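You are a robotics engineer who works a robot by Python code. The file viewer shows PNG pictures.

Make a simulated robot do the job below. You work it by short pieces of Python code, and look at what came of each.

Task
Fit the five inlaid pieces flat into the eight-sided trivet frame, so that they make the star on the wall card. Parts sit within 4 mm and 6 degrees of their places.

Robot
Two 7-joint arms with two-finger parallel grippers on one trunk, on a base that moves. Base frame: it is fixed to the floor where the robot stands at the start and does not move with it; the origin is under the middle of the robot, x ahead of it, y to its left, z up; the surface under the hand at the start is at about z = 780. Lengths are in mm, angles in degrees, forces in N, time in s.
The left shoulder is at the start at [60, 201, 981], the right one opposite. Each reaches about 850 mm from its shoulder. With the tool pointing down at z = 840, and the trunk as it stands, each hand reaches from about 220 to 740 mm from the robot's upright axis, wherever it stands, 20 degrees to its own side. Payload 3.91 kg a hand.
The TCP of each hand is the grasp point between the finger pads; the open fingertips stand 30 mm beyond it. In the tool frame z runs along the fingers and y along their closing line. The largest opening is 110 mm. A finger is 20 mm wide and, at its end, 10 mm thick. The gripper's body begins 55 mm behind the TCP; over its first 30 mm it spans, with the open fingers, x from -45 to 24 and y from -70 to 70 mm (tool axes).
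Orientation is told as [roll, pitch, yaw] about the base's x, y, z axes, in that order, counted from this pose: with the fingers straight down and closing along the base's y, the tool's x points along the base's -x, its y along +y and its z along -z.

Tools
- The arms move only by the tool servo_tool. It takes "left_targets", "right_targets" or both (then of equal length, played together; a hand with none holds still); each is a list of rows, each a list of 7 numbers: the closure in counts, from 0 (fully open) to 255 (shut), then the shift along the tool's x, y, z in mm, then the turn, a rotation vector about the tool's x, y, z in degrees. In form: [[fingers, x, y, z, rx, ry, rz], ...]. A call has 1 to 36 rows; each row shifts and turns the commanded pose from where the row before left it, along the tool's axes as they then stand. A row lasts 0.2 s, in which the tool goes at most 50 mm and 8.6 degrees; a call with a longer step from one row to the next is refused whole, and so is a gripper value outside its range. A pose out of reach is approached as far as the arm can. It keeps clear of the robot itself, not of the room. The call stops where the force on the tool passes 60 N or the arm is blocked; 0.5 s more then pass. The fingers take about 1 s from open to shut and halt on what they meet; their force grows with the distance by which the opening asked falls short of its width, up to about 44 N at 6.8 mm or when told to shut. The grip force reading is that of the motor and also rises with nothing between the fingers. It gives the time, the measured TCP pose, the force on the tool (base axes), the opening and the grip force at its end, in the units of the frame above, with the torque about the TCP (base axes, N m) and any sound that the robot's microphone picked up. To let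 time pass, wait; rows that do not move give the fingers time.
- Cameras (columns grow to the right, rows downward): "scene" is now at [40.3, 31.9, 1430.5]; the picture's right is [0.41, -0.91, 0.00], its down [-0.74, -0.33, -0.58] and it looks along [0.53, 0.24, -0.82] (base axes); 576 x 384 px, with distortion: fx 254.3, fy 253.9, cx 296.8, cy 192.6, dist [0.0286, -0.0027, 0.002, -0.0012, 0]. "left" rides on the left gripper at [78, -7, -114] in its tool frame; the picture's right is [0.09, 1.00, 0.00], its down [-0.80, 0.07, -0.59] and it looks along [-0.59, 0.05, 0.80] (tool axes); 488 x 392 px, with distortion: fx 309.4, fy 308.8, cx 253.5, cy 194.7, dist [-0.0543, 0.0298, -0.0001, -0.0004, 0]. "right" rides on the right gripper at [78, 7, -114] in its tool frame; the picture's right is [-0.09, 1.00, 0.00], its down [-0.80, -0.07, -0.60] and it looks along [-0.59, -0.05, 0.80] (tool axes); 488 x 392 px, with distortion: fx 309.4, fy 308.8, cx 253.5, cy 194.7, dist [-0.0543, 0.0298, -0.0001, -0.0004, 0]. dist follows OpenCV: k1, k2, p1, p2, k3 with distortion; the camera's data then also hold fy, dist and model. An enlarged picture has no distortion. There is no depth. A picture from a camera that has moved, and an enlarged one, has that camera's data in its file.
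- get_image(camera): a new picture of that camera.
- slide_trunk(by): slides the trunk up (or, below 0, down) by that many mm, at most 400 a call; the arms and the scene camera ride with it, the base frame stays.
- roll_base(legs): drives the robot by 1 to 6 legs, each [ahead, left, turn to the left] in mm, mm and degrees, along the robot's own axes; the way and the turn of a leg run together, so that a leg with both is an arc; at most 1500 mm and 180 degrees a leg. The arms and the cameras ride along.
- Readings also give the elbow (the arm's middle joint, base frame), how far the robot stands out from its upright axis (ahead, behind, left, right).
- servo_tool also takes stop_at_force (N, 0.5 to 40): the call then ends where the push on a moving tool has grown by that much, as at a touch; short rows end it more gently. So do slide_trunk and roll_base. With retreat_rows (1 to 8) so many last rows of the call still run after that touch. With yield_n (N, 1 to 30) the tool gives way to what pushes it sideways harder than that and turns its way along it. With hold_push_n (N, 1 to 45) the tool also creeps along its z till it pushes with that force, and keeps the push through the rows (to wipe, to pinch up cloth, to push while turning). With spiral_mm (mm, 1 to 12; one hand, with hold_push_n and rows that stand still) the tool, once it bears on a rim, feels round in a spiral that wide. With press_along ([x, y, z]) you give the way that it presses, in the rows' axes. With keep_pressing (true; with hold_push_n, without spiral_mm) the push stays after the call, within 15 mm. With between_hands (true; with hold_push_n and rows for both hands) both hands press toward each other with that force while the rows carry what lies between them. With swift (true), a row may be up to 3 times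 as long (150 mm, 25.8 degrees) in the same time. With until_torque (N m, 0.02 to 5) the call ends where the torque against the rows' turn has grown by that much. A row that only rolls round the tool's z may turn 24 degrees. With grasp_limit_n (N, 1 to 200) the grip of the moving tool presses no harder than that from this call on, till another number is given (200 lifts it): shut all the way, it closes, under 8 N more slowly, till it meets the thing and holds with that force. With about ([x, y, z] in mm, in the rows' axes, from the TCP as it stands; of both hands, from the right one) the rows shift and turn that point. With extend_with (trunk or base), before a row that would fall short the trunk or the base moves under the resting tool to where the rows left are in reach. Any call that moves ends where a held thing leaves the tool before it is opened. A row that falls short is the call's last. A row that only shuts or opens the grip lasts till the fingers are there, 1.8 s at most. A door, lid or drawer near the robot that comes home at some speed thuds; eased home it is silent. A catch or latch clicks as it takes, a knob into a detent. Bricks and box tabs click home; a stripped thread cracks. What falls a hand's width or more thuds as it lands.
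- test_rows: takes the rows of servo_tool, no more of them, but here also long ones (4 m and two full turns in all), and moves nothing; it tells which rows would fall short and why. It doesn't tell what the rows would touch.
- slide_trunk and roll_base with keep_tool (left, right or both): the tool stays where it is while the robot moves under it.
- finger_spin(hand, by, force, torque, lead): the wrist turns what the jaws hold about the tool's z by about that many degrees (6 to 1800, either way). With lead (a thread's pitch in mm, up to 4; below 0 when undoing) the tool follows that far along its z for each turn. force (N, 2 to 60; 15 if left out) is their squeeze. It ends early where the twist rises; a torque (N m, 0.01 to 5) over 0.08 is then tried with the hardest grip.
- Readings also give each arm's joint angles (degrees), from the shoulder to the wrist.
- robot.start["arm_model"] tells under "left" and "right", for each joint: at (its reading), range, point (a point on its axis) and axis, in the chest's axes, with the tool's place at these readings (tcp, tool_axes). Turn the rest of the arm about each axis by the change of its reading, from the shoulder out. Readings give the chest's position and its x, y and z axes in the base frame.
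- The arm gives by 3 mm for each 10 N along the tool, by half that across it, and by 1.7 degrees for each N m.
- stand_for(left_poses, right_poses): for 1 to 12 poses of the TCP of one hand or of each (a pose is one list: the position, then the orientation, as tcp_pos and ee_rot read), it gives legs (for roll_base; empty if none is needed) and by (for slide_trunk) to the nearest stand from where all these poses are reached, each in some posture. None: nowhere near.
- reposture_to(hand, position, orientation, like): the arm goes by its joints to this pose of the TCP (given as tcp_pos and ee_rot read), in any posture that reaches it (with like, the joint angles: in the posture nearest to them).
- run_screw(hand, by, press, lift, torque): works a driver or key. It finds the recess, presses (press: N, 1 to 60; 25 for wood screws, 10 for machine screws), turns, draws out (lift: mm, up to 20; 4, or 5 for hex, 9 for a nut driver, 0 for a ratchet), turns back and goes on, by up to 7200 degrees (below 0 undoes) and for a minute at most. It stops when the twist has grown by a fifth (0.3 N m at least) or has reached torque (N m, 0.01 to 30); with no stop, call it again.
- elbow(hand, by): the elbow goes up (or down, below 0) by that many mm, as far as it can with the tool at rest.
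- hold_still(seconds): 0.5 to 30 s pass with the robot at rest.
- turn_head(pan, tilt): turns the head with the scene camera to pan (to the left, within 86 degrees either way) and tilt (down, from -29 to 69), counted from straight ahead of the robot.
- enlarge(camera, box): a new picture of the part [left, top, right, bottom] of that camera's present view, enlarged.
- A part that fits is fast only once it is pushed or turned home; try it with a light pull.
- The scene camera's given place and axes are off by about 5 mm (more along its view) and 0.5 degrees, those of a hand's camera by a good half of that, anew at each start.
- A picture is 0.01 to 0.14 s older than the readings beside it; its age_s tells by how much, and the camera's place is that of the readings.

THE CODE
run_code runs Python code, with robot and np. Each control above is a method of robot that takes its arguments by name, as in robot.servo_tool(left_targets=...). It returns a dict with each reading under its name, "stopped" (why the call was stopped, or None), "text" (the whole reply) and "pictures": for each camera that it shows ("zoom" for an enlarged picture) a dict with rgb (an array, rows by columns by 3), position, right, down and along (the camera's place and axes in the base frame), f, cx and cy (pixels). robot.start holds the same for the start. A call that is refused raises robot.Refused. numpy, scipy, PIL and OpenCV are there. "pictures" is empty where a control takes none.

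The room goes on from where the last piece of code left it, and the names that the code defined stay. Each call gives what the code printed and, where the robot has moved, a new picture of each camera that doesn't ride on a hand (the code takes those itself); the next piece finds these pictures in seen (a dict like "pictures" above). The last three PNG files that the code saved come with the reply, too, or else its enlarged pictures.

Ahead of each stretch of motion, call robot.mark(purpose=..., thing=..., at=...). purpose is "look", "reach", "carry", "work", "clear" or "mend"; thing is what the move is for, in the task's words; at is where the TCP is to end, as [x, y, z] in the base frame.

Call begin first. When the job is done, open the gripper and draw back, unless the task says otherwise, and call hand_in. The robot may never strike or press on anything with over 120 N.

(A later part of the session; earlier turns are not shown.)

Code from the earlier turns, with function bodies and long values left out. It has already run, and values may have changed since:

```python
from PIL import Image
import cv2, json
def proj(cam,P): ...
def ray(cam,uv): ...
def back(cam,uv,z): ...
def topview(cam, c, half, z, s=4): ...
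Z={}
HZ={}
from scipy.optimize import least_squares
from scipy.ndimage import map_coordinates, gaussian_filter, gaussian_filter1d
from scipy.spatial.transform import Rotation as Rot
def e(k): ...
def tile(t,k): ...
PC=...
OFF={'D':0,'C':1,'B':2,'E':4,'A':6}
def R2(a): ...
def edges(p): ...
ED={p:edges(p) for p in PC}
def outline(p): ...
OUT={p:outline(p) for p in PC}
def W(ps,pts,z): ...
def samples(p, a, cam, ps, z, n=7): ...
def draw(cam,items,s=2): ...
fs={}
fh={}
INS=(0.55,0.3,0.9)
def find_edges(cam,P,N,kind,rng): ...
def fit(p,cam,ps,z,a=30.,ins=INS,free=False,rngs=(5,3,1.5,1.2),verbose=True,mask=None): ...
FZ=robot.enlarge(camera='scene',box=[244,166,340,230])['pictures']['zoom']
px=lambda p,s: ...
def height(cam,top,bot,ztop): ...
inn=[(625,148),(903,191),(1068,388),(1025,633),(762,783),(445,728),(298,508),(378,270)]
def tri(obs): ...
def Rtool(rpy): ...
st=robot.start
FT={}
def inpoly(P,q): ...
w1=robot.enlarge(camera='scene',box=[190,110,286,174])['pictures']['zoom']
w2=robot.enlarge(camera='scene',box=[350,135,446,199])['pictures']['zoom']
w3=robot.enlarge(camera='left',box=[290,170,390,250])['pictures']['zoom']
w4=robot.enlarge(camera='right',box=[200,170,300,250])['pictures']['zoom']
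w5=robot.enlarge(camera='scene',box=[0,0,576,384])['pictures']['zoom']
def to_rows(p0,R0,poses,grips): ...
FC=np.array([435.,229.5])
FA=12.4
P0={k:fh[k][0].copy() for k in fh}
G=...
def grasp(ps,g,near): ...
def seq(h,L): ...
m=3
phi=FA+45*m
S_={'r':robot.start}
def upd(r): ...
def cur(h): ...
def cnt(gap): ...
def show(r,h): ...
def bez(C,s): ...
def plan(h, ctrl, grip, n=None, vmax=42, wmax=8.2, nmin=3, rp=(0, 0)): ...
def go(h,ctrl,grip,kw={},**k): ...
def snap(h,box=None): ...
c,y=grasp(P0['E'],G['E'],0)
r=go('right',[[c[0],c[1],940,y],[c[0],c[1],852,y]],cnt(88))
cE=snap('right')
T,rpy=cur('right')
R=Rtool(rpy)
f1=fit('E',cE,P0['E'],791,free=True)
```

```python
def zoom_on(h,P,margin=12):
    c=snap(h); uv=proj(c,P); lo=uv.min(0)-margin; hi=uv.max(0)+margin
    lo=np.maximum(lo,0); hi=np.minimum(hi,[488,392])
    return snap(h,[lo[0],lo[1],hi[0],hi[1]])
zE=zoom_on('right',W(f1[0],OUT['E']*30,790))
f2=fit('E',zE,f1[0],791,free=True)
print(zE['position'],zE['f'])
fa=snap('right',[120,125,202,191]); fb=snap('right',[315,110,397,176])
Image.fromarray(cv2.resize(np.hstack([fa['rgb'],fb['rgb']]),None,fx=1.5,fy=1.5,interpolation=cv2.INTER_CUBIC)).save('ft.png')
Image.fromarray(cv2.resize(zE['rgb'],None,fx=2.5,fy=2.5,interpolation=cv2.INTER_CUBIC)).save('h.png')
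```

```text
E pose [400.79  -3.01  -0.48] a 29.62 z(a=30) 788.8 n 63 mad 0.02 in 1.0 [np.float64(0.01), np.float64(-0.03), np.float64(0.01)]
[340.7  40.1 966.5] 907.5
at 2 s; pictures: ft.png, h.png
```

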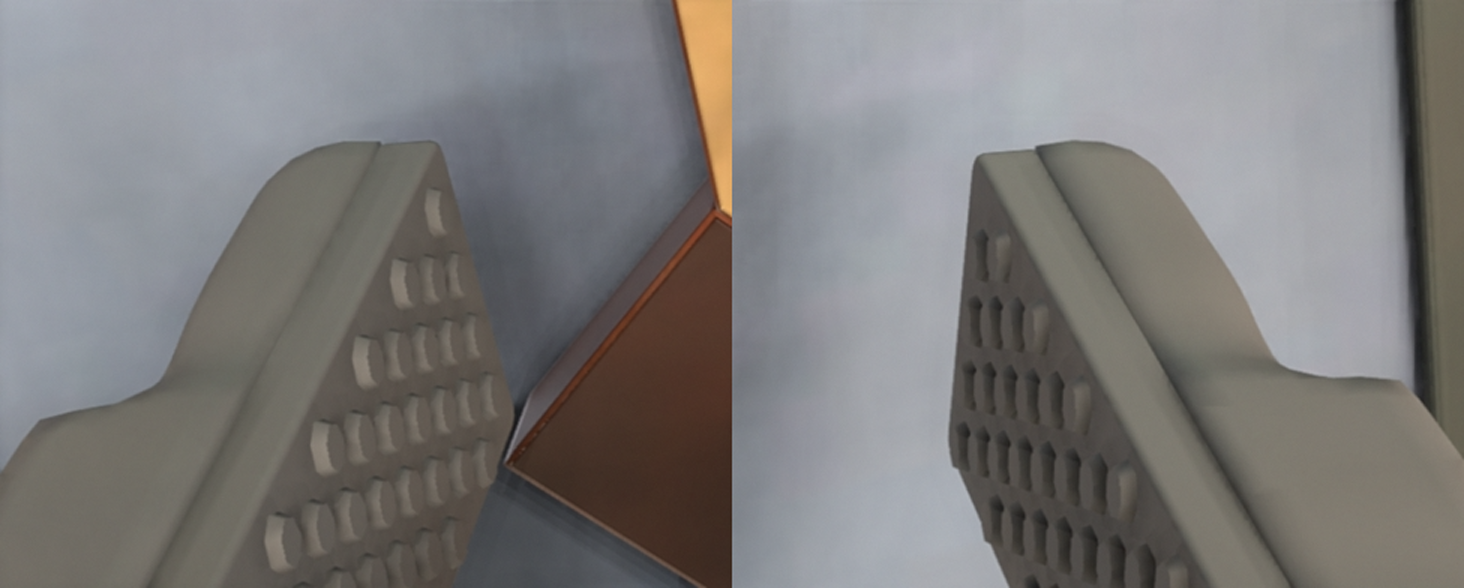

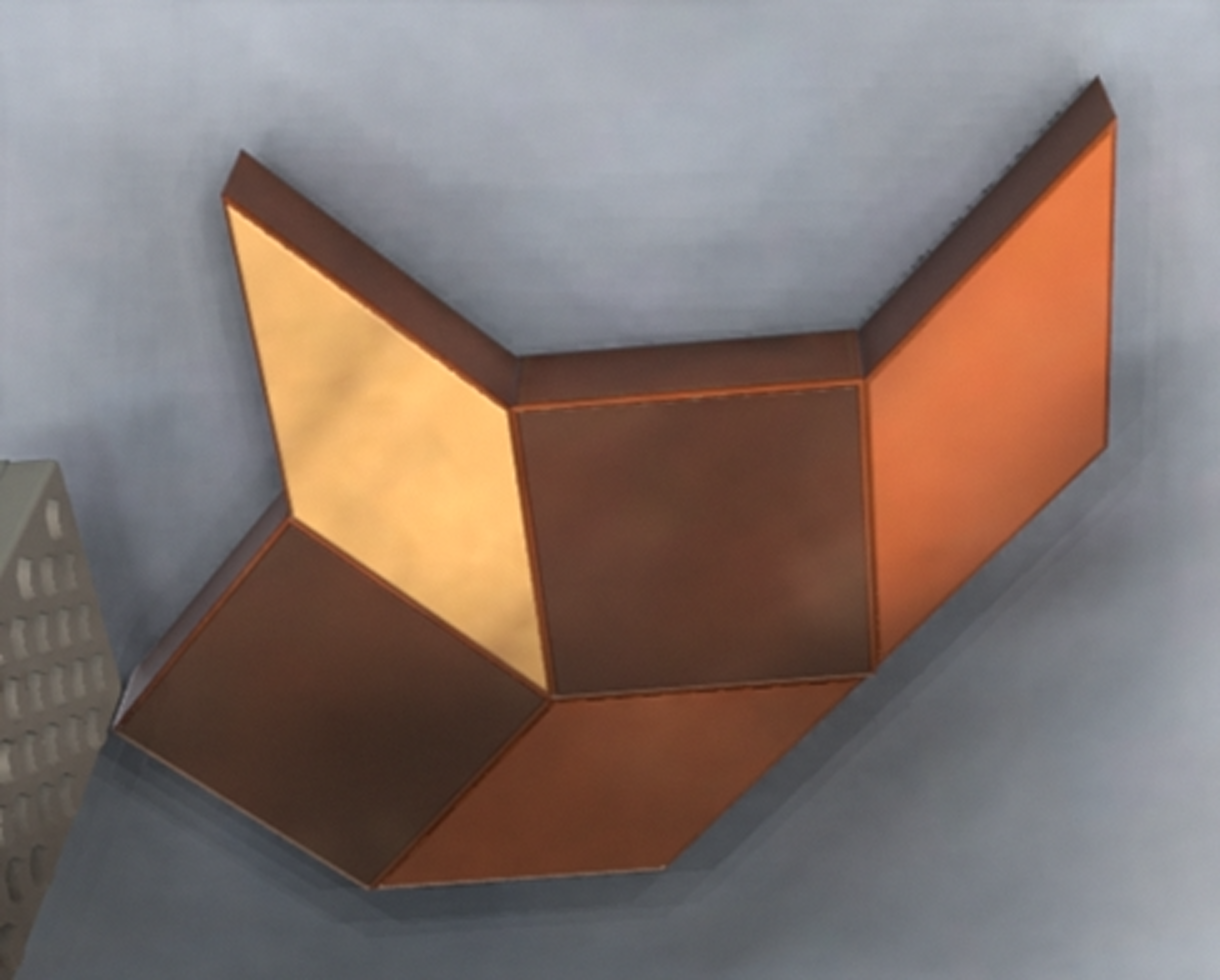

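```python
def unit(v): v=np.array(v,float); return v/np.linalg.norm(v)
def mount(al,ri):
    al=unit(al); ri=unit(ri-al*(al@ri)); return np.c_[ri,np.cross(al,ri),al]
MT={'right':(np.array([78.,7,-114]),mount([-.592,-.052,.804],np.array([-.088,.996,0]))),'left':(np.array([78.,-7,-114]),mount([-.592,.052,.804],np.array([.088,.996,0])))}
def camR(c):
    U,_,V=np.linalg.svd(np.c_[c['right'],c['down'],c['along']]); return U@V
def adj(c,d):
    R=camR(c); p=c['position']+R@d[:3]; R=R@Rot.from_rotvec(d[3:6],degrees=True).as_matrix()
    o=dict(c); o.update(position=p,right=R[:,0],down=R[:,1],along=R[:,2]); return o
def toolcam(c,h):
    o=dict(c); p,R=MT[h]; o.update(position=p,right=R[:,0],down=R[:,1],along=R[:,2]); return o
def campose(c,h):  # tool pose that the camera's place implies
    p,M=MT[h]; R=camR(c)@M.T; return c['position']-R@p,R
OBS=[]  # (camera name, view id, cam, piece key, uv, S)
for k in PC: OBS.append(('scene','s0',Z[k],k,fs[k][2],fs[k][3]))
for k in HZ: h='left' if k in 'AB' else 'right'; OBS.append((h,h+'0',HZ[k],k,fh[k][2],fh[k][3]))
OBS.append(('right','r1',zE,'E',f2[2],f2[3]))
FO=[('right',FT['right',-1],(524.5,112.5),(10,-55.4,30)),('right',FT['right',-1],(612,388),(-10,-55.4,30)),
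    ('right',FT['right',1],(990.5-732,141),(10,55.4,30)),('right',FT['right',1],(951-732,431),(-10,55.4,30)),
    ('right',fa,(439.5,140),(10,-44.4,30)),('right',fa,(515,416),(-10,-44.4,30)),('right',fb,(975-732,154),(10,44.4,30)),('right',fb,(948-732,444),(-10,44.4,30)),
    ('left',FT['left',-1],(461,112),(10,-55.4,30)),('left',FT['left',1],(1000-732,103.5),(10,55.4,30)),('left',FT['left',1],(906-732,380),(-10,55.4,30))]
def nrays(c,uv):
    o=dict(c); o.update(right=np.array([1.,0,0]),down=np.array([0,1.,0]),along=np.array([0,0,1.])); return ray(o,uv)
def bundle(sp=0.4,sr=0.06,afix=None,verbose=True):
    views=sorted({o[1] for o in OBS}); keys=sorted({o[3] for o in OBS}); cams=['scene','left','right']
    NR=[nrays(o[2],o[4]) for o in OBS]
    x0=np.r_[np.zeros(18),np.zeros(6*len(views)),np.concatenate([P0[k] for k in keys]),789,30.,0.,0,0,0]
    def un(x):
        D={c:x[6*i:6*i+6] for i,c in enumerate(cams)}; V={v:x[18+6*i:24+6*i] for i,v in enumerate(views)}
        b=18+6*len(views); P={k:x[b+3*i:b+3*i+3] for i,k in enumerate(keys)}; return D,V,P,x[-6],x[-5],x[-4],x[-3:]
    def f(x):
        D,V,P,z,a,shr,di=un(x); out=[]; ins=np.array(INS)+di
        for o,nr in zip(OBS,NR):
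            c=adj(o[2],D[o[0]]+V[o[1]]); d=nr@camR(c).T; Q=(c['position']+d*((z-c['position'][2])/d[:,2])[:,None])[:,:2]
            S=o[5]; ps=P[o[3]]; l=(Q-ps[:2])@R2(ps[2]); r=((l-S[:,:2]*a)*S[:,2:4]).sum(1)+ins[S[:,4].astype(int)]
            out.append(r/(0.05+0.0003*(c['position'][2]-z))/1.5)
        for h,c,uv,Pt in FO:
            Pt=np.array(Pt,float); Pt[0]-=np.sign(Pt[0])*shr
            out.append((proj(adj(toolcam(c,h),D[h]),Pt)[0]-px(uv,1.5))/c['f']*165/0.25)
        out+= [D['scene']/[4,4,6,.4,.4,.4],D['left']/[2,2,3,.25,.25,.25],D['right']/[2,2,3,.25,.25,.25],[(shr-.2)/.3],di/.1]
        out+=[V[v]/[sp,sp,sp,sr,sr,sr] for v in views]
        if afix: out.append([(a-afix)/.005])
        return np.concatenate(out)
    s=least_squares(f,x0,loss='soft_l1',f_scale=2); D,V,P,z,a,shr,di=un(s.x)
    sd=np.sqrt(np.diag(np.linalg.inv(s.jac.T@s.jac)))
    if verbose:
        print('cost',round(s.cost,1),'z',round(z,2),'+-',sd[-6].round(2),'a',round(a,3),'+-',sd[-5].round(3),'shr',round(shr,2),'di',di.round(2))
        for i,c in enumerate(cams): print(' ',c,D[c].round(2),sd[6*i:6*i+6].round(2))
        for v in views[-8:]: print('   ',v,V[v].round(2))
        for k in keys: print('  ',k,P[k].round(2))
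    return D,V,P,z,a
b=bundle(); b=bundle(afix=30)
```

```text
cost 26.7 z 790.21 +- 0.73 a 29.977 +- 0.065 shr 0.36 di [-0.12 -0.01 -0.05]
  scene [0.38 0.71 5.33 0.28 0.21 0.05] [1.23 1.24 0.97 0.1  0.1  0.08]
  left [-1.16  0.71  1.97 -0.25  0.04 -0.23] [0.47 0.39 0.36 0.12 0.14 0.1 ]
  right [-1.79  0.8  -0.64 -0.04  0.1  -0.08] [0.35 0.28 0.27 0.09 0.11 0.07]
    left0 [ 0.29 -0.06  0.13 -0.01  0.02  0.  ]
    r1 [-0.42  0.4  -0.51 -0.02 -0.04  0.01]
    right0 [ 0.1  -0.26  0.34  0.01  0.02 -0.01]
    s0 [0.   0.01 0.02 0.01 0.   0.  ]
   A [418.52 426.85 -20.95]
   B [309.86 440.88 -34.26]
   C [554.12 280.68 -52.87]
   D [544.    30.98  59.81]
   E [402.06  -5.71  -0.4 ]
cost 26.8 z 790.02 +- 0.47 a 30.0 +- 0.005 shr 0.36 di [-0.11 -0.01 -0.05]
  scene [0.37 0.84 5.16 0.29 0.21 0.05] [1.23 1.18 0.84 0.1  0.1  0.08]
  left [-1.22  0.71  1.96 -0.25  0.06 -0.22] [0.44 0.39 0.36 0.12 0.13 0.1 ]
  right [-1.78  0.8  -0.63 -0.04  0.1  -0.08] [0.35 0.28 0.27 0.09 0.11 0.07]
    left0 [ 0.35 -0.05  0.11 -0.01  0.03  0.  ]
    r1 [-0.45  0.37 -0.46 -0.02 -0.04  0.01]
    right0 [ 0.07 -0.24  0.32  0.01  0.02 -0.01]
    s0 [0.   0.01 0.02 0.01 0.   0.  ]
   A [418.58 427.02 -20.95]
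   B [309.86 441.04 -34.26]
   C [554.26 280.78 -52.87]
   D [544.13  30.94  59.81]
   E [402.1   -5.77  -0.4 ]
at 2 s; pictures: none, as the robot has not moved
```

```python
D_,V_,P_,ZT,_=b; CAL=dict(D_); INS=(0.45,0.3,0.85)
for k in P_: P0[k]=P_[k].copy()
def rpy_of(R): return Rot.from_matrix(R@np.diag([-1.,1,-1])).as_euler('xyz',degrees=True)
def cur(h):
    p,R=campose(snap(h),h); return p,rpy_of(R)
def look_piece(h,p,ps,z,free=True,mask=None,rngs=(4,2.5,1.5,1.0)):
    raw=zoom_on(h,W(ps,OUT[p]*30,z)); c=adj(raw,CAL[h])
    f=fit(p,c,ps,z,free=free,mask=mask,rngs=rngs)
    z2=c['position'][2]-(c['position'][2]-z)*30/f[1]
    ps2=f[0].copy(); ps2[:2]=c['position'][:2]+(ps2[:2]-c['position'][:2])*30/f[1]
    f=fit(p,c,ps2,z2,rngs=(1,),mask=mask)
    return f[0],z2,raw,c,f
print(cur('right'))
ps,z,raw,c,f=look_piece('right','E',P0['E'],790)
g,y=grasp(ps,G['E'],0); print(g,y,z)
robot.mark(purpose='reach',thing='inlaid piece at the near right',at=[g[0],g[1],z+25])
r=go('right',[[g[0],g[1],z+45,y],[g[0],g[1],z+25,y]],cnt(84),n=4)
print(cur('right'))
ps,z,raw,c,f=look_piece('right','E',ps,790)
g,y=grasp(ps,G['E'],0); print(g,y,z,'offset',np.r_[g,z+25]-cur('right')[0])
Image.fromarray(draw(c,[(W(ps,OUT['E']*30,z),(0,255,0))],2.5)).save('h.png')
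```

```text
(array([419.14574603,  32.43463684, 852.8491877 ]), array([-0.08043023, -0.24841295, -0.36898044]))
E pose [401.82  -5.1   -0.35] a 29.96 z(a=30) 789.8 n 63 mad 0.03 in 1.0 [np.float64(0.01), np.float64(-0.03), np.float64(0.0)]
E pose [401.9   -5.16  -0.35] a 30.0 z(a=30) 789.8 n 63 mad 0.03 in 1.0 [np.float64(0.01), np.float64(-0.04), np.float64(-0.0)]
[419.12614826  30.9426251 ] -0.3526125191570628 789.7605618949452
4 rows
t 3.6 stopped None right [418.6, 31.0, 816.4] [0.2, 0.2, -0.4] F [-0.7, -0.4, 0.3] T [0.04, -0.03, 0.03] gap 84.2 grip 0.0 chest [2.1, 1.1, 981.5]
(array([419.81399169,  30.34264691, 815.54967228]), array([ 0.17203197,  0.31701567, -0.44424707]))
E pose [403.52  -5.38  -0.59] a 29.99 z(a=30) 789.9 n 56 mad 0.03 in 0.98 [np.float64(-0.01), np.float64(0.09), np.float64(0.02)]
E pose [403.51  -5.39  -0.64] a 30.0 z(a=30) 789.9 n 56 mad 0.04 in 0.98 [np.float64(0.01), np.float64(0.1), np.float64(0.02)]
[420.91553203  30.62616545] -0.6407267894036863 789.9477571684895 offset [ 1.10154034  0.28351854 -0.60191511]
at 4 s; pictures: scene, h.png
```

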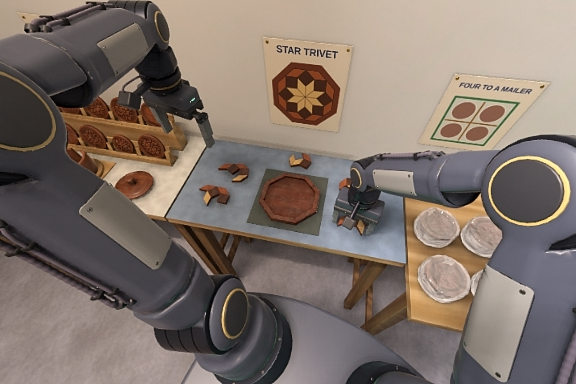

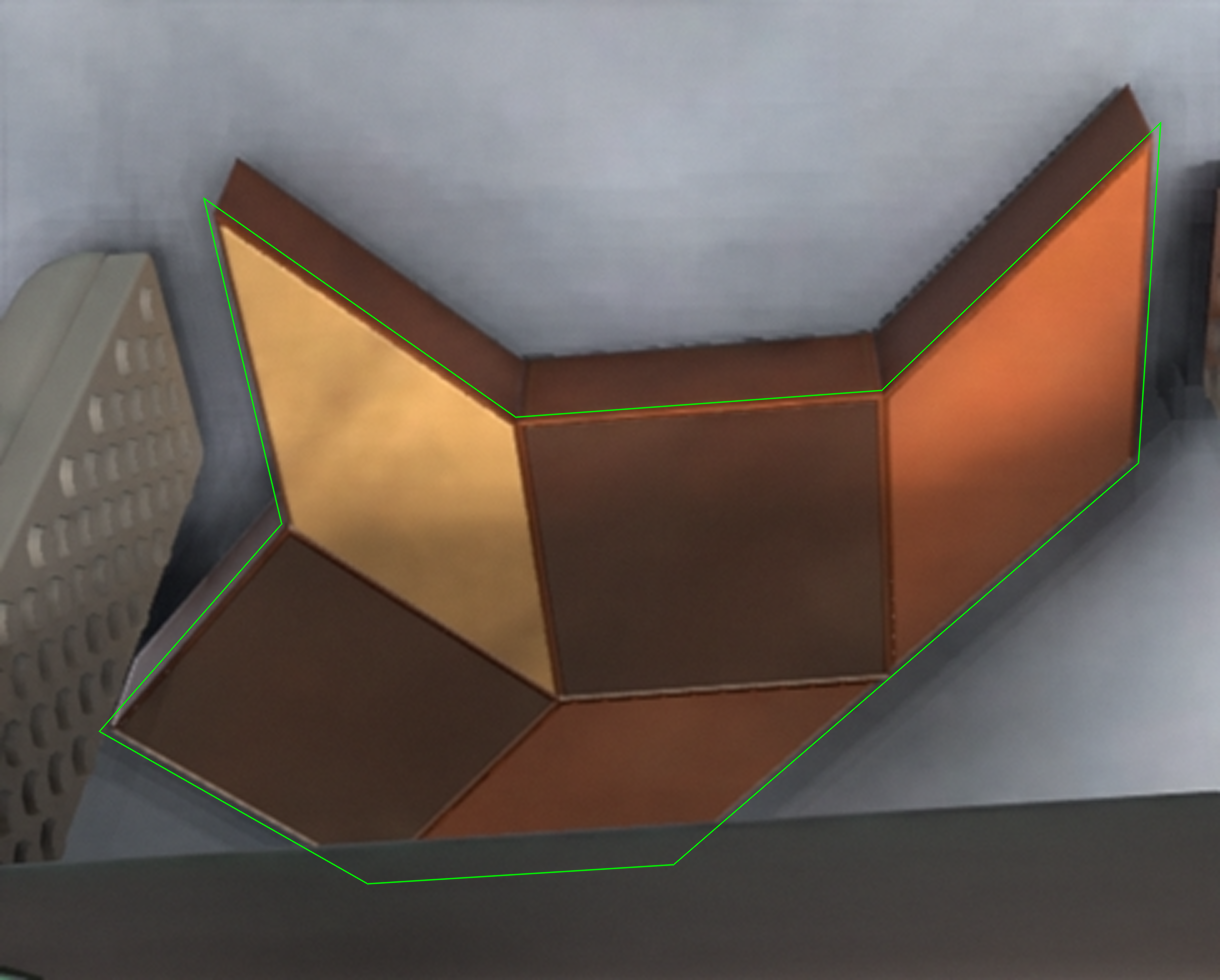

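```python
OBS.append(('right','r2',raw,'E',f[2],f[3]))
r=upd(robot.servo_tool(right_targets=[[255,0,0,0,0,0,0]],grasp_limit_n=18)); show(r,'right')
ps,z,raw,c,f=look_piece('right','E',ps,790)
T,rpy=cur('right'); print(T,rpy)
Image.fromarray(draw(c,[(W(ps,OUT['E']*30,z),(0,255,0))],2.5)).save('h.png')
```

```text
t 5.2 stopped None right [417.5, 30.5, 815.6] [0.1, 0.0, -0.5] F [-0.7, 0.6, 0.3] T [-0.02, 0.0, 0.0] gap 70.6 grip 16.9 chest [2.0, 1.1, 981.5]
E pose [403.7   -6.14  -0.51] a 30.04 z(a=30) 790.2 n 55 mad 0.08 in 0.98 [np.float64(-0.01), np.float64(0.05), np.float64(0.15)]
E pose [403.57  -6.06  -0.54] a 30.0 z(a=30) 790.2 n 55 mad 0.1 in 0.98 [np.float64(-0.0), np.float64(0.07), np.float64(0.14)]
[419.66654686  30.14935438 815.46123399] [ 0.18921389 -0.06145602 -0.46012612]
at 5 s; pictures: scene, h.png
```

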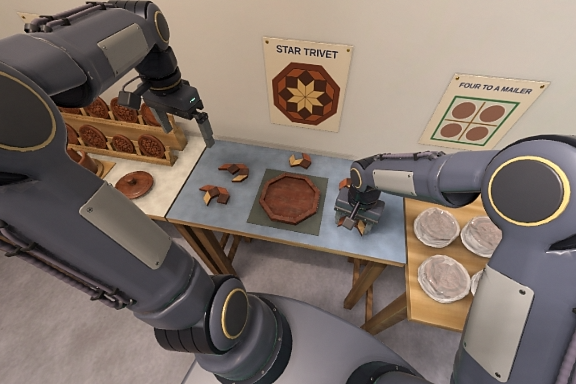

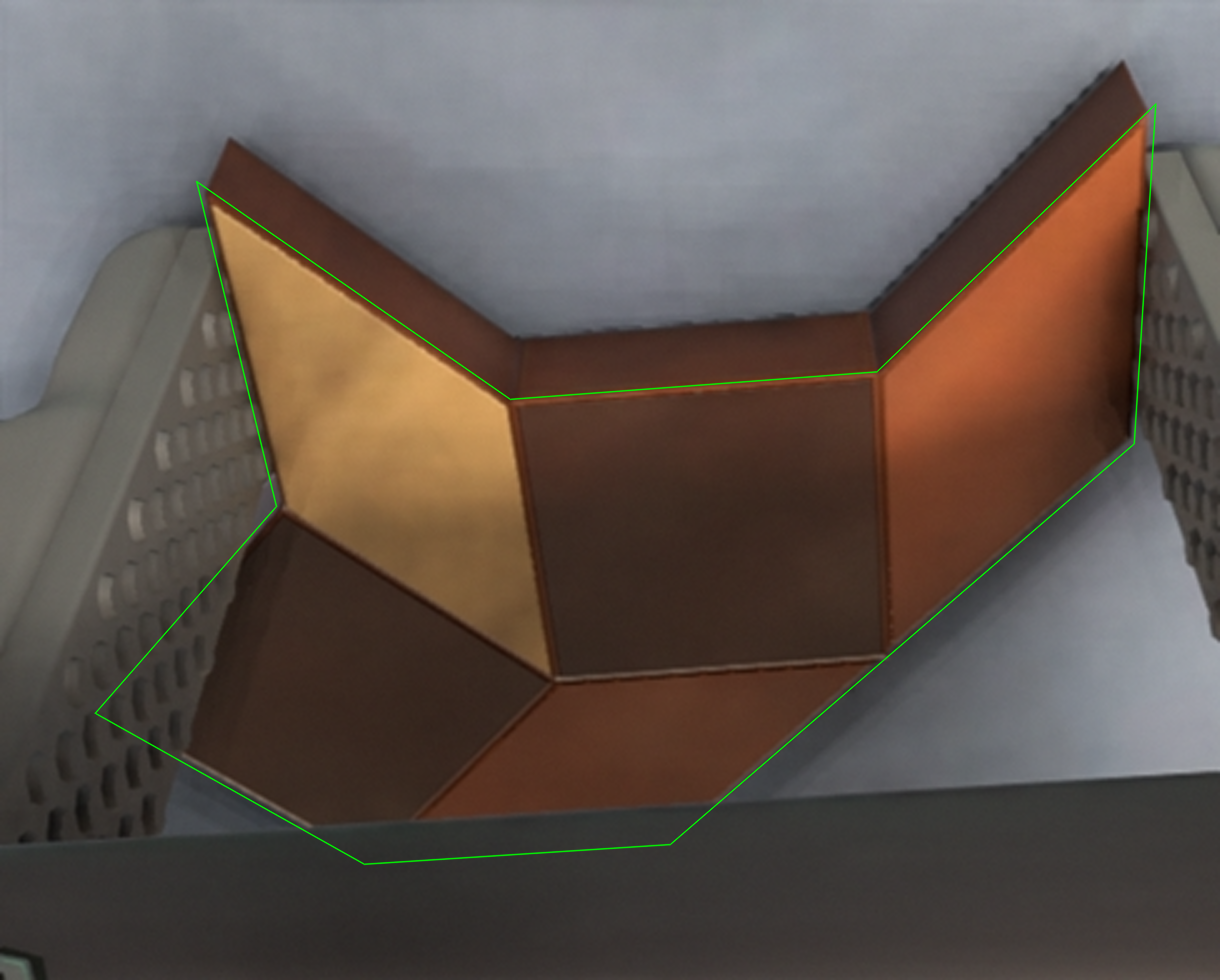

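```python
FZc=adj(FZ,CAL['scene'])
Q=back(FZc,px(inn,2.5),795.5)[:,:2]; FC=Q.mean(0); d=Q-FC
FA=float(np.mean((np.degrees(np.arctan2(d[:,1],d[:,0]))+22.5)%45)); print(FC,FA,(np.linalg.norm(d,axis=1)*np.cos(np.pi/8)).mean())
# dead-reckoned commanded pose (readings are noisy)
CMD={'right':(np.array([418.9,30.5,815.5]),Rtool([0.17,0.13,-0.45])),'left':(np.array([361.3,451.8,1038.2]),Rtool([0,0,0]))}
def cur(h): return CMD[h][0].copy(),rpy_of(CMD[h][1])
def apply(h,rows):
    p,R=CMD[h]
    for w in rows: p=p+R@np.array(w[1:4]); R=R@Rot.from_rotvec(w[4:7],degrees=True).as_matrix()
    CMD[h]=(p,R)
def run(rows,**kw):
    r=upd(robot.servo_tool(**{h+'_targets':v for h,v in rows.items()},**kw))
    for h,v in rows.items():
        apply(h,v); show(r,h); print('  cmd',cur(h)[0].round(1),cur(h)[1].round(2),len(v),'rows')
    return r
def go(h,ctrl,grip,kw={},**k): return run({h:plan(h,ctrl,grip,**k)},**kw)
def ccam(raw,h):
    p,R=CMD[h]; t,M=MT[h]; Rc=R@M; o=dict(raw); o.update(position=p+R@t,right=Rc[:,0],down=Rc[:,1],along=Rc[:,2]); return adj(o,CAL[h])
def zoom_on(h,P,margin=12):
    c=ccam(snap(h),h); uv=proj(c,P); lo=uv.min(0)-margin; hi=uv.max(0)+margin
    lo=np.maximum(lo,0); hi=np.minimum(hi,[488,392])
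    return snap(h,[lo[0],lo[1],hi[0],hi[1]])
def visible(h,P,gap,m=1.0):
    # False where the gripper's body or fingers hide the point
    p,R=CMD[h]; L=(P-p)@R; c=MT[h][0]+MT[h][1]@CAL[h][:3]; ok=np.ones(len(P),bool)
    at=lambda z:c+(L-c)*((z-c[2])/(L[:,2]-c[2]))[:,None]
    ok&=at(-55)[:,0]>24+m
    for z in np.arange(-55,30.1,1.5):
        q=at(z); th=10 if z>8 else 17
        ok&=~((z<=L[:,2]+.5)&(abs(q[:,0])<10.5+m)&(abs(q[:,1])>gap/2-m*.6)&(abs(q[:,1])<gap/2+th+m))
    return ok
def look_piece(h,p,ps,z,free=True,rngs=(4,2.5,1.5,1.0),extra=None):
    gap=S_['r'][h+'_finger_gap']
    mask=lambda P,kd:visible(h,P,gap)&(True if extra is None else extra(P,kd))
    raw=zoom_on(h,W(ps,OUT[p]*30,z)); c=ccam(raw,h)
    f=fit(p,c,ps,z,free=free,mask=mask,rngs=rngs,verbose=False)
    z2=c['position'][2]-(c['position'][2]-z)*30/f[1]
    ps2=f[0].copy(); ps2[:2]=c['position'][:2]+(ps2[:2]-c['position'][:2])*30/f[1]
    f=fit(p,c,ps2,z2,rngs=(1,),mask=mask)
    return f[0],z2,raw,c,f
def inhand(h,ps,z):
    T,rpy=cur(h); return np.r_[(ps[:2]-T[:2])@R2(rpy[2]),ps[2]-rpy[2]],T[2]-z
def held(h,ih):
    T,rpy=cur(h); return np.r_[T[:2]+R2(rpy[2])@ih[0][:2],rpy[2]+ih[0][2]],T[2]-ih[1]
def tcp_for(ih,ps,near):
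    yaw=(ps[2]-ih[0][2]-near+180)%360-180+near; return ps[:2]-R2(yaw)@ih[0][:2],yaw
def target(p,FC,FA,out=0.):
    th=FA+135+45*OFF[p]; O=OUT[p]*30; M=cv2.moments(O.astype(np.float32)); u=unit([M['m10'],M['m01']])
    return np.r_[FC+R2(th)@u*out,th]
ps,z,raw,c,f=look_piece('right','E',ps,790)
IH=inhand('right',ps,z); print(IH)
t,y=tcp_for(IH,target('E',FC,FA,.3),-32); print(t,y)
T,rpy=cur('right')
robot.mark(purpose='carry',thing='first inlaid piece into the trivet frame',at=[t[0],t[1],825])
r=go('right',[[T[0],T[1],890,rpy[2]],[t[0],t[1],895,y],[t[0],t[1],837,y]],255,vmax=36)
raw=snap('right'); c=ccam(raw,'right'); ps,z=held('right',IH)
def octa(C,A,ap,z): a=np.radians(A+22.5+45*np.arange(8)); R=ap/np.cos(np.pi/8); return np.c_[C[0]+R*np.cos(a),C[1]+R*np.sin(a),np.full(8,z)]
Image.fromarray(draw(c,[(W(ps,OUT['E']*30,z),(0,255,0)),(octa(FC,FA,73.4,795.5),(0,255,255))],2.5)).save('h.png')
```

```text
[437.66004655 228.71129568] 12.285491063414199 73.39325957485075
E pose [401.73  -5.73  -0.3 ] a 30.0 z(a=30) 791.4 n 33 mad 0.05 in 1.0 [np.float64(-0.02), np.float64(0.09), np.float64(0.06)]
(array([-16.88895458, -36.3617602 ,   0.14599794]), np.float64(24.120549518342614))
[471.87638822 250.08857887] -32.86050687530212
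t 7.9 stopped None right [471.8, 249.4, 835.9] [-0.3, 0.0, -32.9] F [0.8, 0.0, -0.7] T [0.05, 0.01, 0.01] gap 70.6 grip 17.2 chest [1.1, 1.2, 980.7]
  cmd [471.9 250.1 837. ] [  0.     0.   -32.86] 11 rows
at 8 s; pictures: scene, h.png
```

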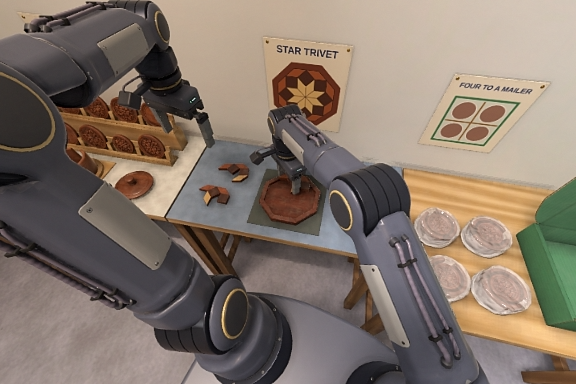

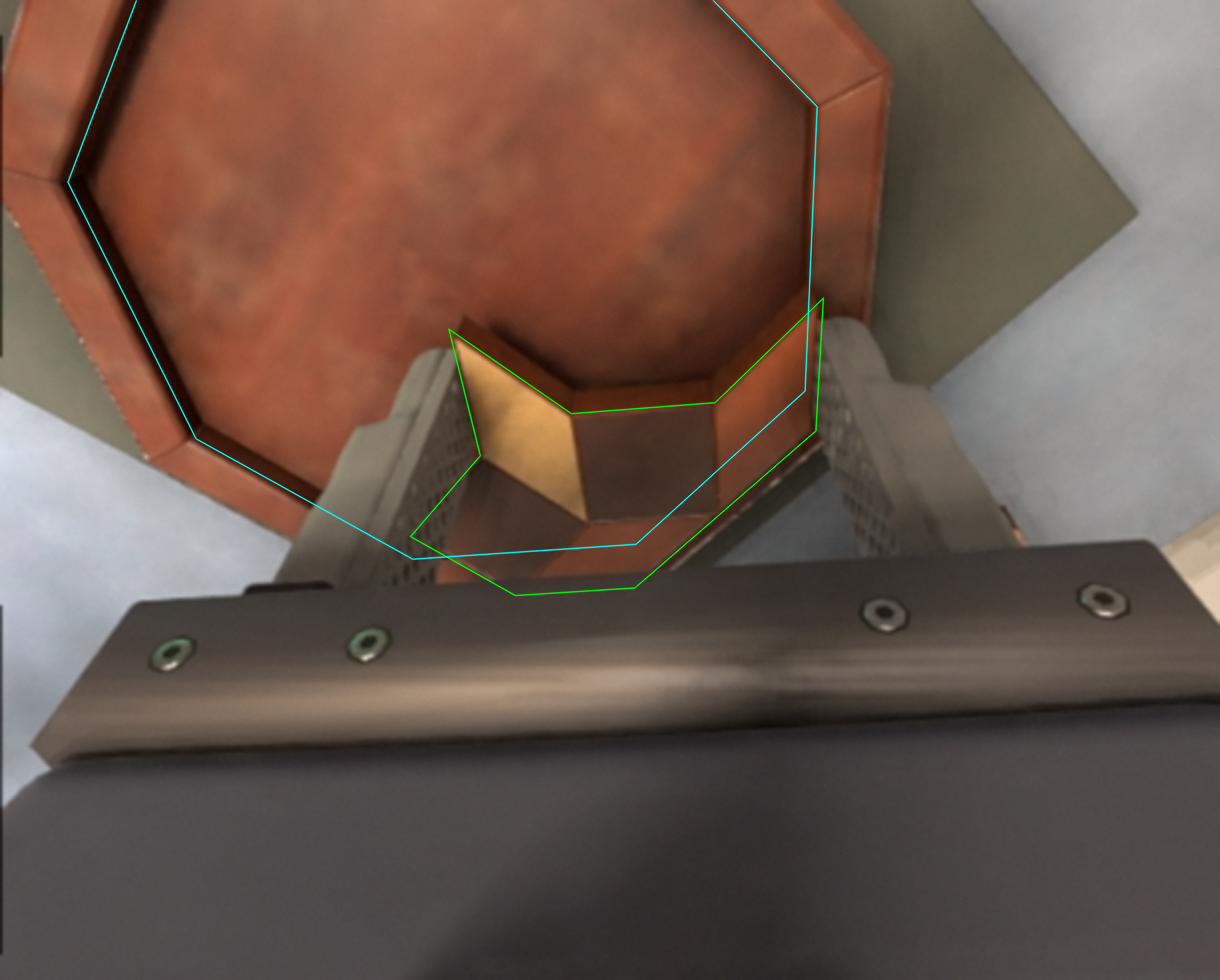

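```python
zs=[snap('right',b) for b in ([0,0,130,104],[10,110,140,214],[250,0,380,104],[230,100,360,204])]
Image.fromarray(cv2.resize(np.vstack([np.hstack([zs[0]['rgb'],zs[2]['rgb']]),np.hstack([zs[1]['rgb'],zs[3]['rgb']])]),None,fx=1.6,fy=1.6,interpolation=cv2.INTER_CUBIC)).save('h.png')
zp=snap('right',[160,105,340,250])
Image.fromarray(cv2.resize(zp['rgb'],None,fx=2.5,fy=2.5,interpolation=cv2.INTER_CUBIC)).save('h2.png')
```

```text
at 8 s; pictures: h.png, h2.png
```

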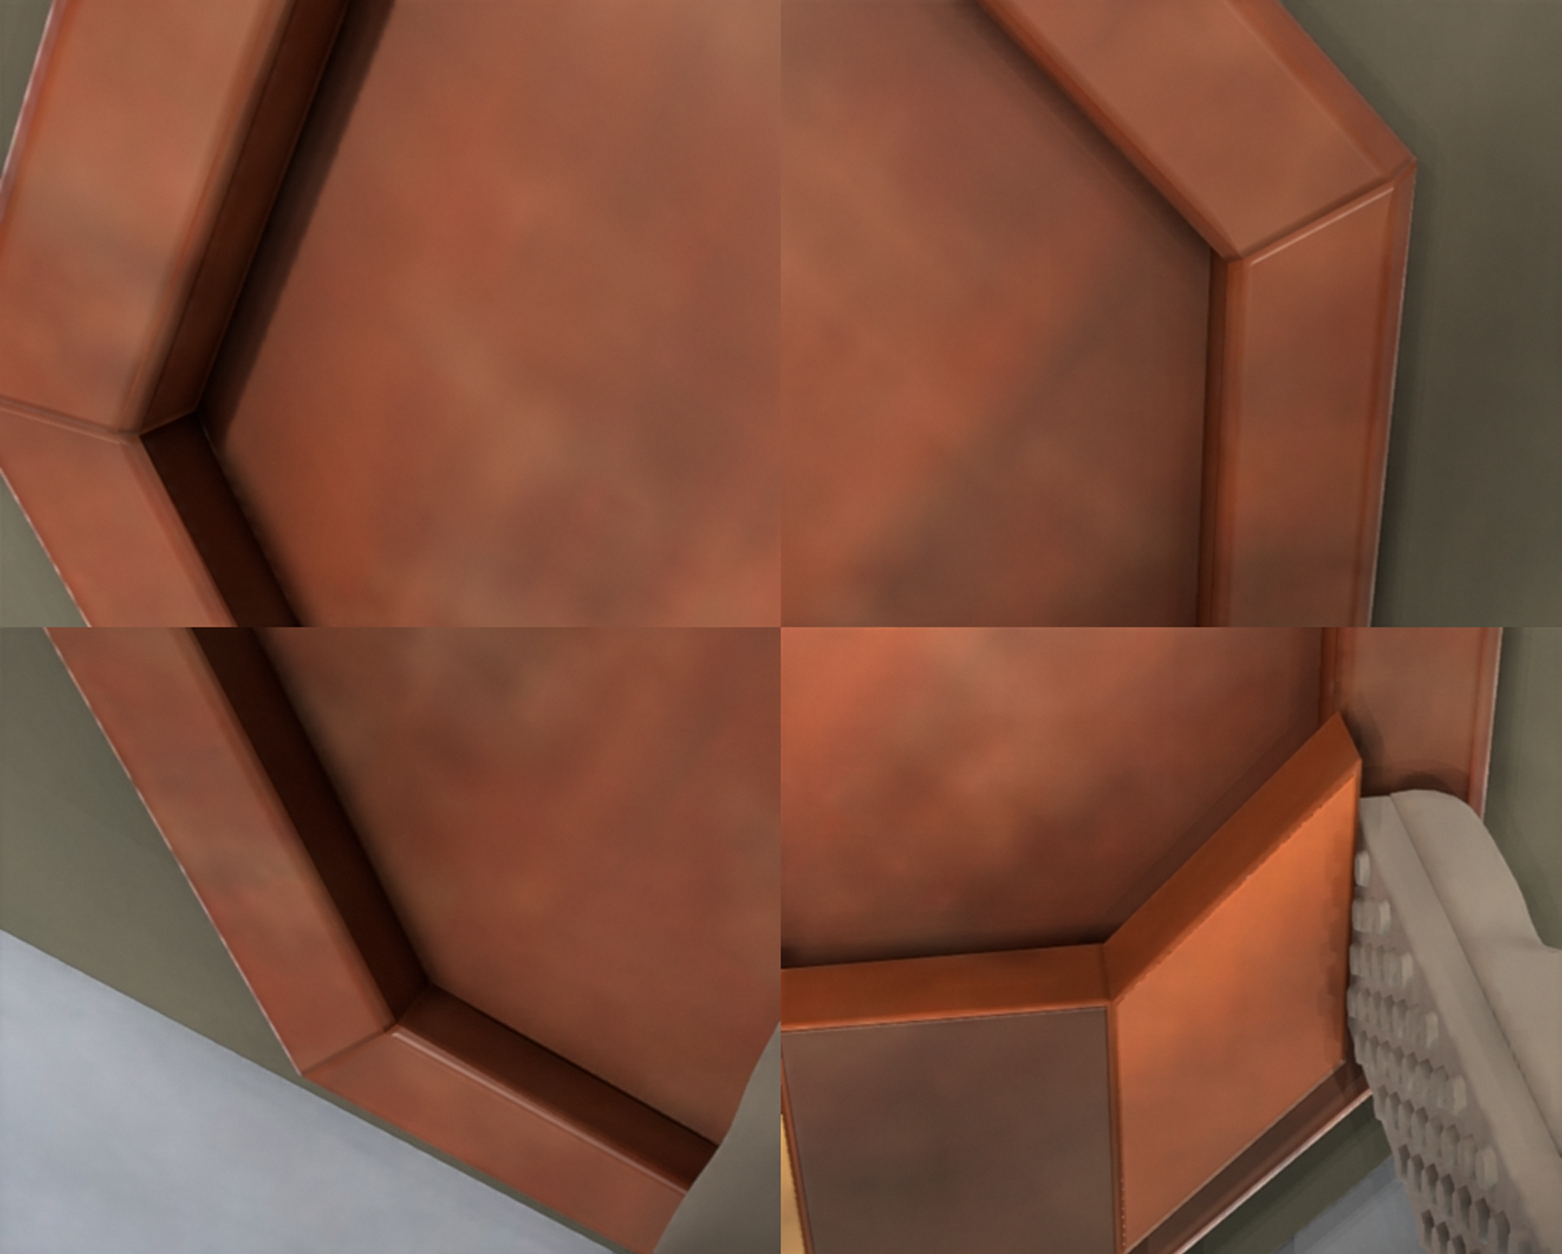

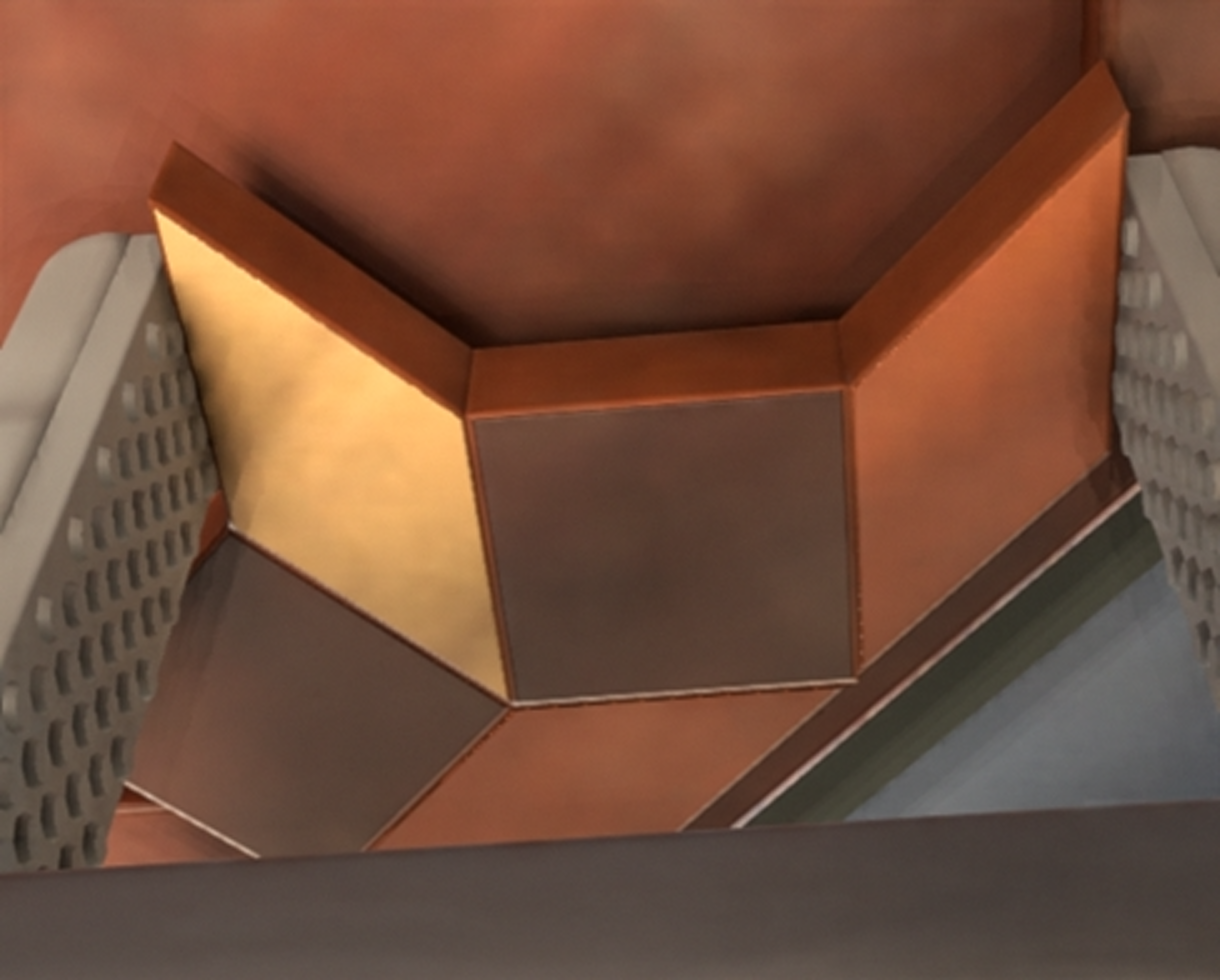

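```python
def prof(cam,p,n,ts,tn,offs=(-1,-.5,0,.5,1)):
    img=cam['_f'] if '_f' in cam else cam.setdefault('_f',cam['rgb'].astype(float)); out=0; ins=True
    for o in offs:
        uv=proj(cam,p+ts[:,None]*n+o*tn)
        ins=ins and uv.min()>2 and uv[:,0].max()<img.shape[1]-3 and uv[:,1].max()<img.shape[0]-3
        out=out+np.stack([map_coordinates(img[...,c],[uv[:,1],uv[:,0]],order=1,mode='nearest') for c in range(3)],-1)/len(offs)
    return out,ins
def peak(sig,ts,th):
    g=-gaussian_filter1d(sig,1.5,order=1,mode='nearest')/(ts[1]-ts[0]); i=int(np.argmax(g))
    if not(1<i<len(ts)-2 and g[i]>th): return None
    return ts[i]+0.5*(g[i-1]-g[i+1])/(g[i-1]-2*g[i]+g[i+1])*(ts[1]-ts[0])
FG=dict(ri=73.4,ro=87.0,dz=1.0)  # inner apothem at z1 (foot of chamfer), outer apothem at z1-dz
def frame_edges(cam,C,A,z1,rng,mask=None):
    out=[]; ts=np.linspace(-rng,rng,int(rng*20)+1)
    for k in range(8):
        a=np.radians(A+45*k); n=np.array([np.cos(a),np.sin(a),0]); t=np.array([-n[1],n[0],0])
        for kind,(r,z) in enumerate(((FG['ri'],z1),(FG['ro'],z1-FG['dz']))):
            for s in np.linspace(-26,26,14)*(1 if kind==0 else 1.2):
                p=np.r_[C,z]+n*r+t*s; fac=(cam['position']-p)@n/(cam['position'][2]-z)
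                if kind==1 and not(-0.85<fac<-0.03): continue
                if kind==0 and fac>0.85: continue
                if mask is not None and not mask(np.array([p,p+n*(rng+.5),p-n*(rng+.5)]),kind).all(): continue
                d=-n if kind==0 else n
                pr,ok=prof(cam,p,d,ts,t)
                if not ok: continue
                q=peak(np.log(pr[:,0]+10)*100 if kind==0 else (pr[:,0]-pr[:,1])/(pr[:,0]+10)*200,ts,15)
                if q is not None: out.append(np.r_[proj(cam,p+d*q)[0],k,kind])
    return np.array(out).reshape(-1,4)
def frame_res(cam,E,C,A,z1,ri,ro,dz):
    z=np.where(E[:,3]==0,z1,z1-dz); d=ray(cam,E[:,:2]); Q=cam['position']+d*((z-cam['position'][2])/d[:,2])[:,None]
    a=np.radians(A+45*E[:,2]); return (Q[:,0]-C[0])*np.cos(a)+(Q[:,1]-C[1])*np.sin(a)-np.where(E[:,3]==0,ri,ro)
def fit_frame(cams,C,A,z1,mask=None,free='z',rngs=(3,1.5,1.0),verbose=True):
    x=np.r_[C,A,z1,FG['ri'],FG['ro']]; fr=[0,1,2]+([3] if 'z' in free else [])+([4] if 'i' in free else [])+([5] if 'o' in free else [])
    for rng in rngs:
        Es=[frame_edges(c,x[:2],x[2],x[3],rng,mask) for c in cams]
        def f(v):
            y=x.copy(); y[fr]=v
            return np.concatenate([frame_res(c,E,y[:2],y[2],y[3],y[4],y[5],FG['dz']) for c,E in zip(cams,Es) if len(E)])
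        x[fr]=least_squares(f,x[fr],loss='cauchy',f_scale=.25 if rng<2 else .7).x
        FG['ri'],FG['ro']=x[4],x[5]
    r=f(x[fr]); E=np.vstack(Es)
    if verbose:
        print('frame',x.round(2),'n',len(r),'mad',np.median(abs(r)).round(2))
        print('   ',' '.join('%s%d:%.2f(%d)'%('io'[j],k,np.median(r[m]),m.sum()) for j in (0,1) for k in range(8) for m in [(E[:,2]==k)&(E[:,3]==j)] if m.any()))
    return x,Es
xs,_=fit_frame([FZc],FC,FA,795,free='io')
def hidden_by(cam,P,p,ps,z,m=1.0):
    O=W(ps,OUT[p]*30,z)[:,:2]; hid=np.zeros(len(P),bool)
    for zz in (z,z-3.3,z-6.6,z-10):
        q=cam['position']+(P-cam['position'])*((zz-cam['position'][2])/(P[:,2]-cam['position'][2]))[:,None]
        hid|=np.array([zz>=pp[2]-.5 and inpoly(O,v)>-m for v,pp in zip(q,P)])
    return hid
def tiles(h): return [snap(h,[x,y,x+170,y+137]) for y in (0,105) for x in (0,159,318)]
TL=tiles('right'); cams=[ccam(t,'right') for t in TL]; ps,z=held('right',IH)
mk=lambda P,kind:visible('right',P,70.6)&~hidden_by(cams[0],P,'E',ps,z)
xf,Es=fit_frame(cams,FC,FA,795,mk,free='z')
xf,Es=fit_frame(cams,xf[:2],xf[2],xf[3],mk,free='zo')
c0,c1,c2=[ccam(t,'right') for t in zs[:3]]
print('wall height',height(c0,px((141,435),1.6),px((197,410),1.6),xf[3]),height(c1,px((393,401),1.6),px((428,356),1.6),xf[3]))
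print([ (np.linalg.norm(back(c,px(u,1.6),xf[3])[0,:2]-xf[:2])*np.cos(np.pi/8)).round(2) for c,u in ((c0,(141,435)),(c1,(393,401)),(c2,(448,260)))])
```

```text
frame [438.01 229.17  12.32 795.    73.27  86.87] n 168 mad 0.13
    i0:0.27(14) i1:-0.08(14) i2:0.02(14) i3:-0.06(14) i4:0.40(14) i5:0.37(14) i6:0.77(14) i7:-0.05(14) o0:0.05(14) o1:-0.00(14) o2:0.02(14) o7:-0.11(14)
frame [436.93 228.55  12.37 797.45  73.27  86.87] n 94 mad 0.1
    i1:-0.16(18) i2:-0.45(5) i4:0.13(9) i5:-0.07(18) i6:0.24(6) o0:0.13(8) o1:0.06(11) o2:0.07(2) o4:0.21(2) o5:-0.02(15)
frame [436.94 228.49  12.34 797.32  73.27  86.99] n 94 mad 0.09
    i1:-0.10(18) i2:-0.37(5) i4:0.18(9) i5:-0.02(18) i6:0.30(6) o0:0.10(8) o1:0.01(11) o2:0.04(2) o4:0.14(2) o5:-0.09(15)
wall height 7.9 8.42
[np.float64(73.03), np.float64(73.9), np.float64(73.08)]
at 8 s; pictures: 076_zoom.png, 077_zoom.png, 078_zoom.png
```

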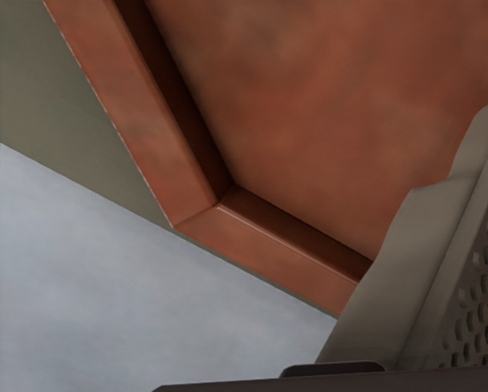

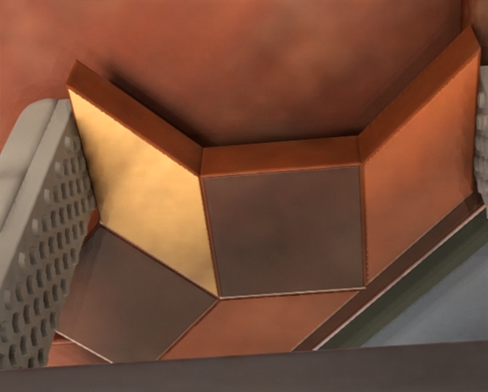

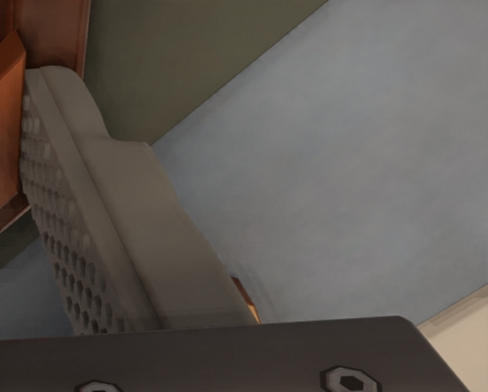

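```python
VI={'Li':0.3,'Lo':0.85,'Si':0.3,'So':0.85,'Oi':0.3,'Oo':0.85,'sil':0.45,'bot':0.5}
def pose6(x):  # x,y,yaw,z,rx,ry ; tilt about local point (36,15)
    R=Rot.from_euler('z',x[2],degrees=True).as_matrix(); Tl=Rot.from_rotvec([x[4],x[5],0],degrees=True).as_matrix()
    c=np.array([36,15,0.]); return R@Tl,np.array([x[0],x[1],x[3]])+R@(c-Tl@c)
def piece_edges(cam,p,x,rng,mask=None,kinds='LS',sil=False):
    R,o=pose6(x); cl=(cam['position']-o)@R; out=[]; K=[]
    for p0,p1,t,nb in ED[p]:
        d=p1-p0; nr=np.array([d[1],-d[0]])
        for s in np.linspace(.15,.85,9):
            q=(p0+d*s)*30; fac=(cl[:2]-q)@nr/cl[2]; todo=[]
            if t in kinds and not (t=='S' and nb is None and fac<0.03): todo.append((t+('i' if nb else 'o'),0))
            if sil and nb is None and fac<-0.03 and t!='L': todo.append(('sil',0))
            for kd,zz in todo:
                P=o+R@np.r_[q-nr*VI[kd],zz]; n=R@np.r_[nr,0]; tn=R@np.r_[d,0]
                if mask is not None and not mask(np.array([P,P+tn,P-tn])).all(): continue
                hi=rng if kd[0]!='S' else min(rng,0.6)
                ts=np.arange(-rng,hi+.01,.05); pr,ok=prof(cam,P,n,ts,tn)
                if not ok: continue
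                if kd[0]=='L': v=peak(np.log(pr[:,1]+5)*100*0+pr[:,1],ts,20)
                elif kd[0]=='S': v=peak(-(pr[:,0]-pr[:,2])-.3*pr[:,0],ts,15)
                else: v=peak(pr[:,0]-pr[:,2],ts,15)
                if v is not None: out.append(np.r_[proj(cam,P+n*v)[0],q,nr,zz]); K.append(kd)
    return np.array(out).reshape(-1,7),K
def piece_res(cam,E,K,x):
    R,o=pose6(x); d=ray(cam,E[:,:2])@R; cl=(cam['position']-o)@R
    Q=cl+d*((E[:,6]-cl[2])/d[:,2])[:,None]
    return ((Q[:,:2]-E[:,2:4])*E[:,4:6]).sum(1)+np.array([VI[k] for k in K])
def fit6(cams,p,x,mask=None,sil=False,tilt=1.0,zs=None,rngs=(2.5,1.2,.7,.6),verbose=True):
    x=np.array(x,float); x00=x.copy()
    for it,rng in enumerate(rngs):
        EK=[piece_edges(c,p,x,rng,mask,'L' if rng>2 else 'LS',sil) for c in cams]
        def f(v):
            r=np.concatenate([piece_res(c,E,K,v) for c,(E,K) in zip(cams,EK) if len(E)])
            return r
        pri=lambda v:np.r_[(v[4:]-x00[4:])/(tilt if rng<1 else .02)*.2,(v[3]-x00[3])/((zs or 5) if rng<2 else .05)*.2,(v[2]-x00[2])*.03]
        sc_=.12 if rng<1 else .3
        x=least_squares(lambda v:np.r_[np.sign(f(v))*sc_*np.sqrt(np.log1p((f(v)/sc_)**2)),pri(v)],x).x
    r=f(x); K=np.array(sum([k for e_,k in EK],[]))
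    if verbose: print(p,x.round(2),'n',len(r),'mad',np.median(abs(r)).round(3),' '.join('%s:%.2f(%d)'%(k,np.median(r[K==k]),(K==k).sum()) for k in sorted(set(K))))
    return x,EK
for o in OBS[-2:]:
    c=adj(o[2],CAL['right']); fit6([c],'E',[402.5,-5.3,-.4,790,0,0],sil=True,mask=lambda P:P[:,0]<(470 if o[1]=='r2' else 999)); 
    fit6([c],'E',[402.5,-5.3,-.4,790,0,0],sil=False,mask=lambda P:P[:,0]<(470 if o[1]=='r2' else 999))
cp=ccam(zp,'right'); ps,z=held('right',IH)
vm=lambda P:visible('right',P,70.6,.5)
xe,EK=fit6([cp],'E',np.r_[ps,z-1,0,0],vm); fit6([cp],'E',np.r_[ps,z-1,0,0],vm,tilt=.01)
im=draw(cp,[(np.c_[OUT['E']*30,np.zeros(10)]@pose6(xe)[0].T+pose6(xe)[1],(0,255,0))],2.5)
for u in EK[0][0]: cv2.circle(im,tuple(np.round((u[:2]+.5)*2.5-.5).astype(int)),2,(0,0,255),-1)
Image.fromarray(im).save('h.png')
```

```text
E [402.34  -5.22  -0.32 789.18  -0.06   0.09] n 143 mad 0.039 Li:-0.05(18) Lo:0.05(18) Si:0.04(45) So:-0.04(17) sil:0.00(45)
E [402.46  -5.35  -0.16 788.98   0.43  -0.06] n 98 mad 0.038 Li:-0.02(18) Lo:0.04(18) Si:0.03(45) So:-0.04(17)
E [403.72  -5.46  -0.46 789.72  -0.03   0.3 ] n 125 mad 0.04 Li:0.11(18) Lo:0.00(18) Si:0.01(43) So:-0.04(14) sil:0.01(32)
E [403.79  -5.45  -0.52 789.63  -0.28   0.31] n 93 mad 0.053 Li:0.10(18) Lo:0.02(18) Si:0.05(43) So:-0.05(14)
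E [438.35 228.32 -32.73 812.36  -0.4   -0.01] n 77 mad 0.059 Li:0.07(18) Lo:0.04(9) Si:0.06(41) So:-0.04(9)
E [438.39 228.18 -32.59 812.19  -0.     0.  ] n 77 mad 0.051 Li:0.10(18) Lo:0.04(9) Si:0.07(41) So:-0.05(9)
at 8 s; pictures: h.png
```

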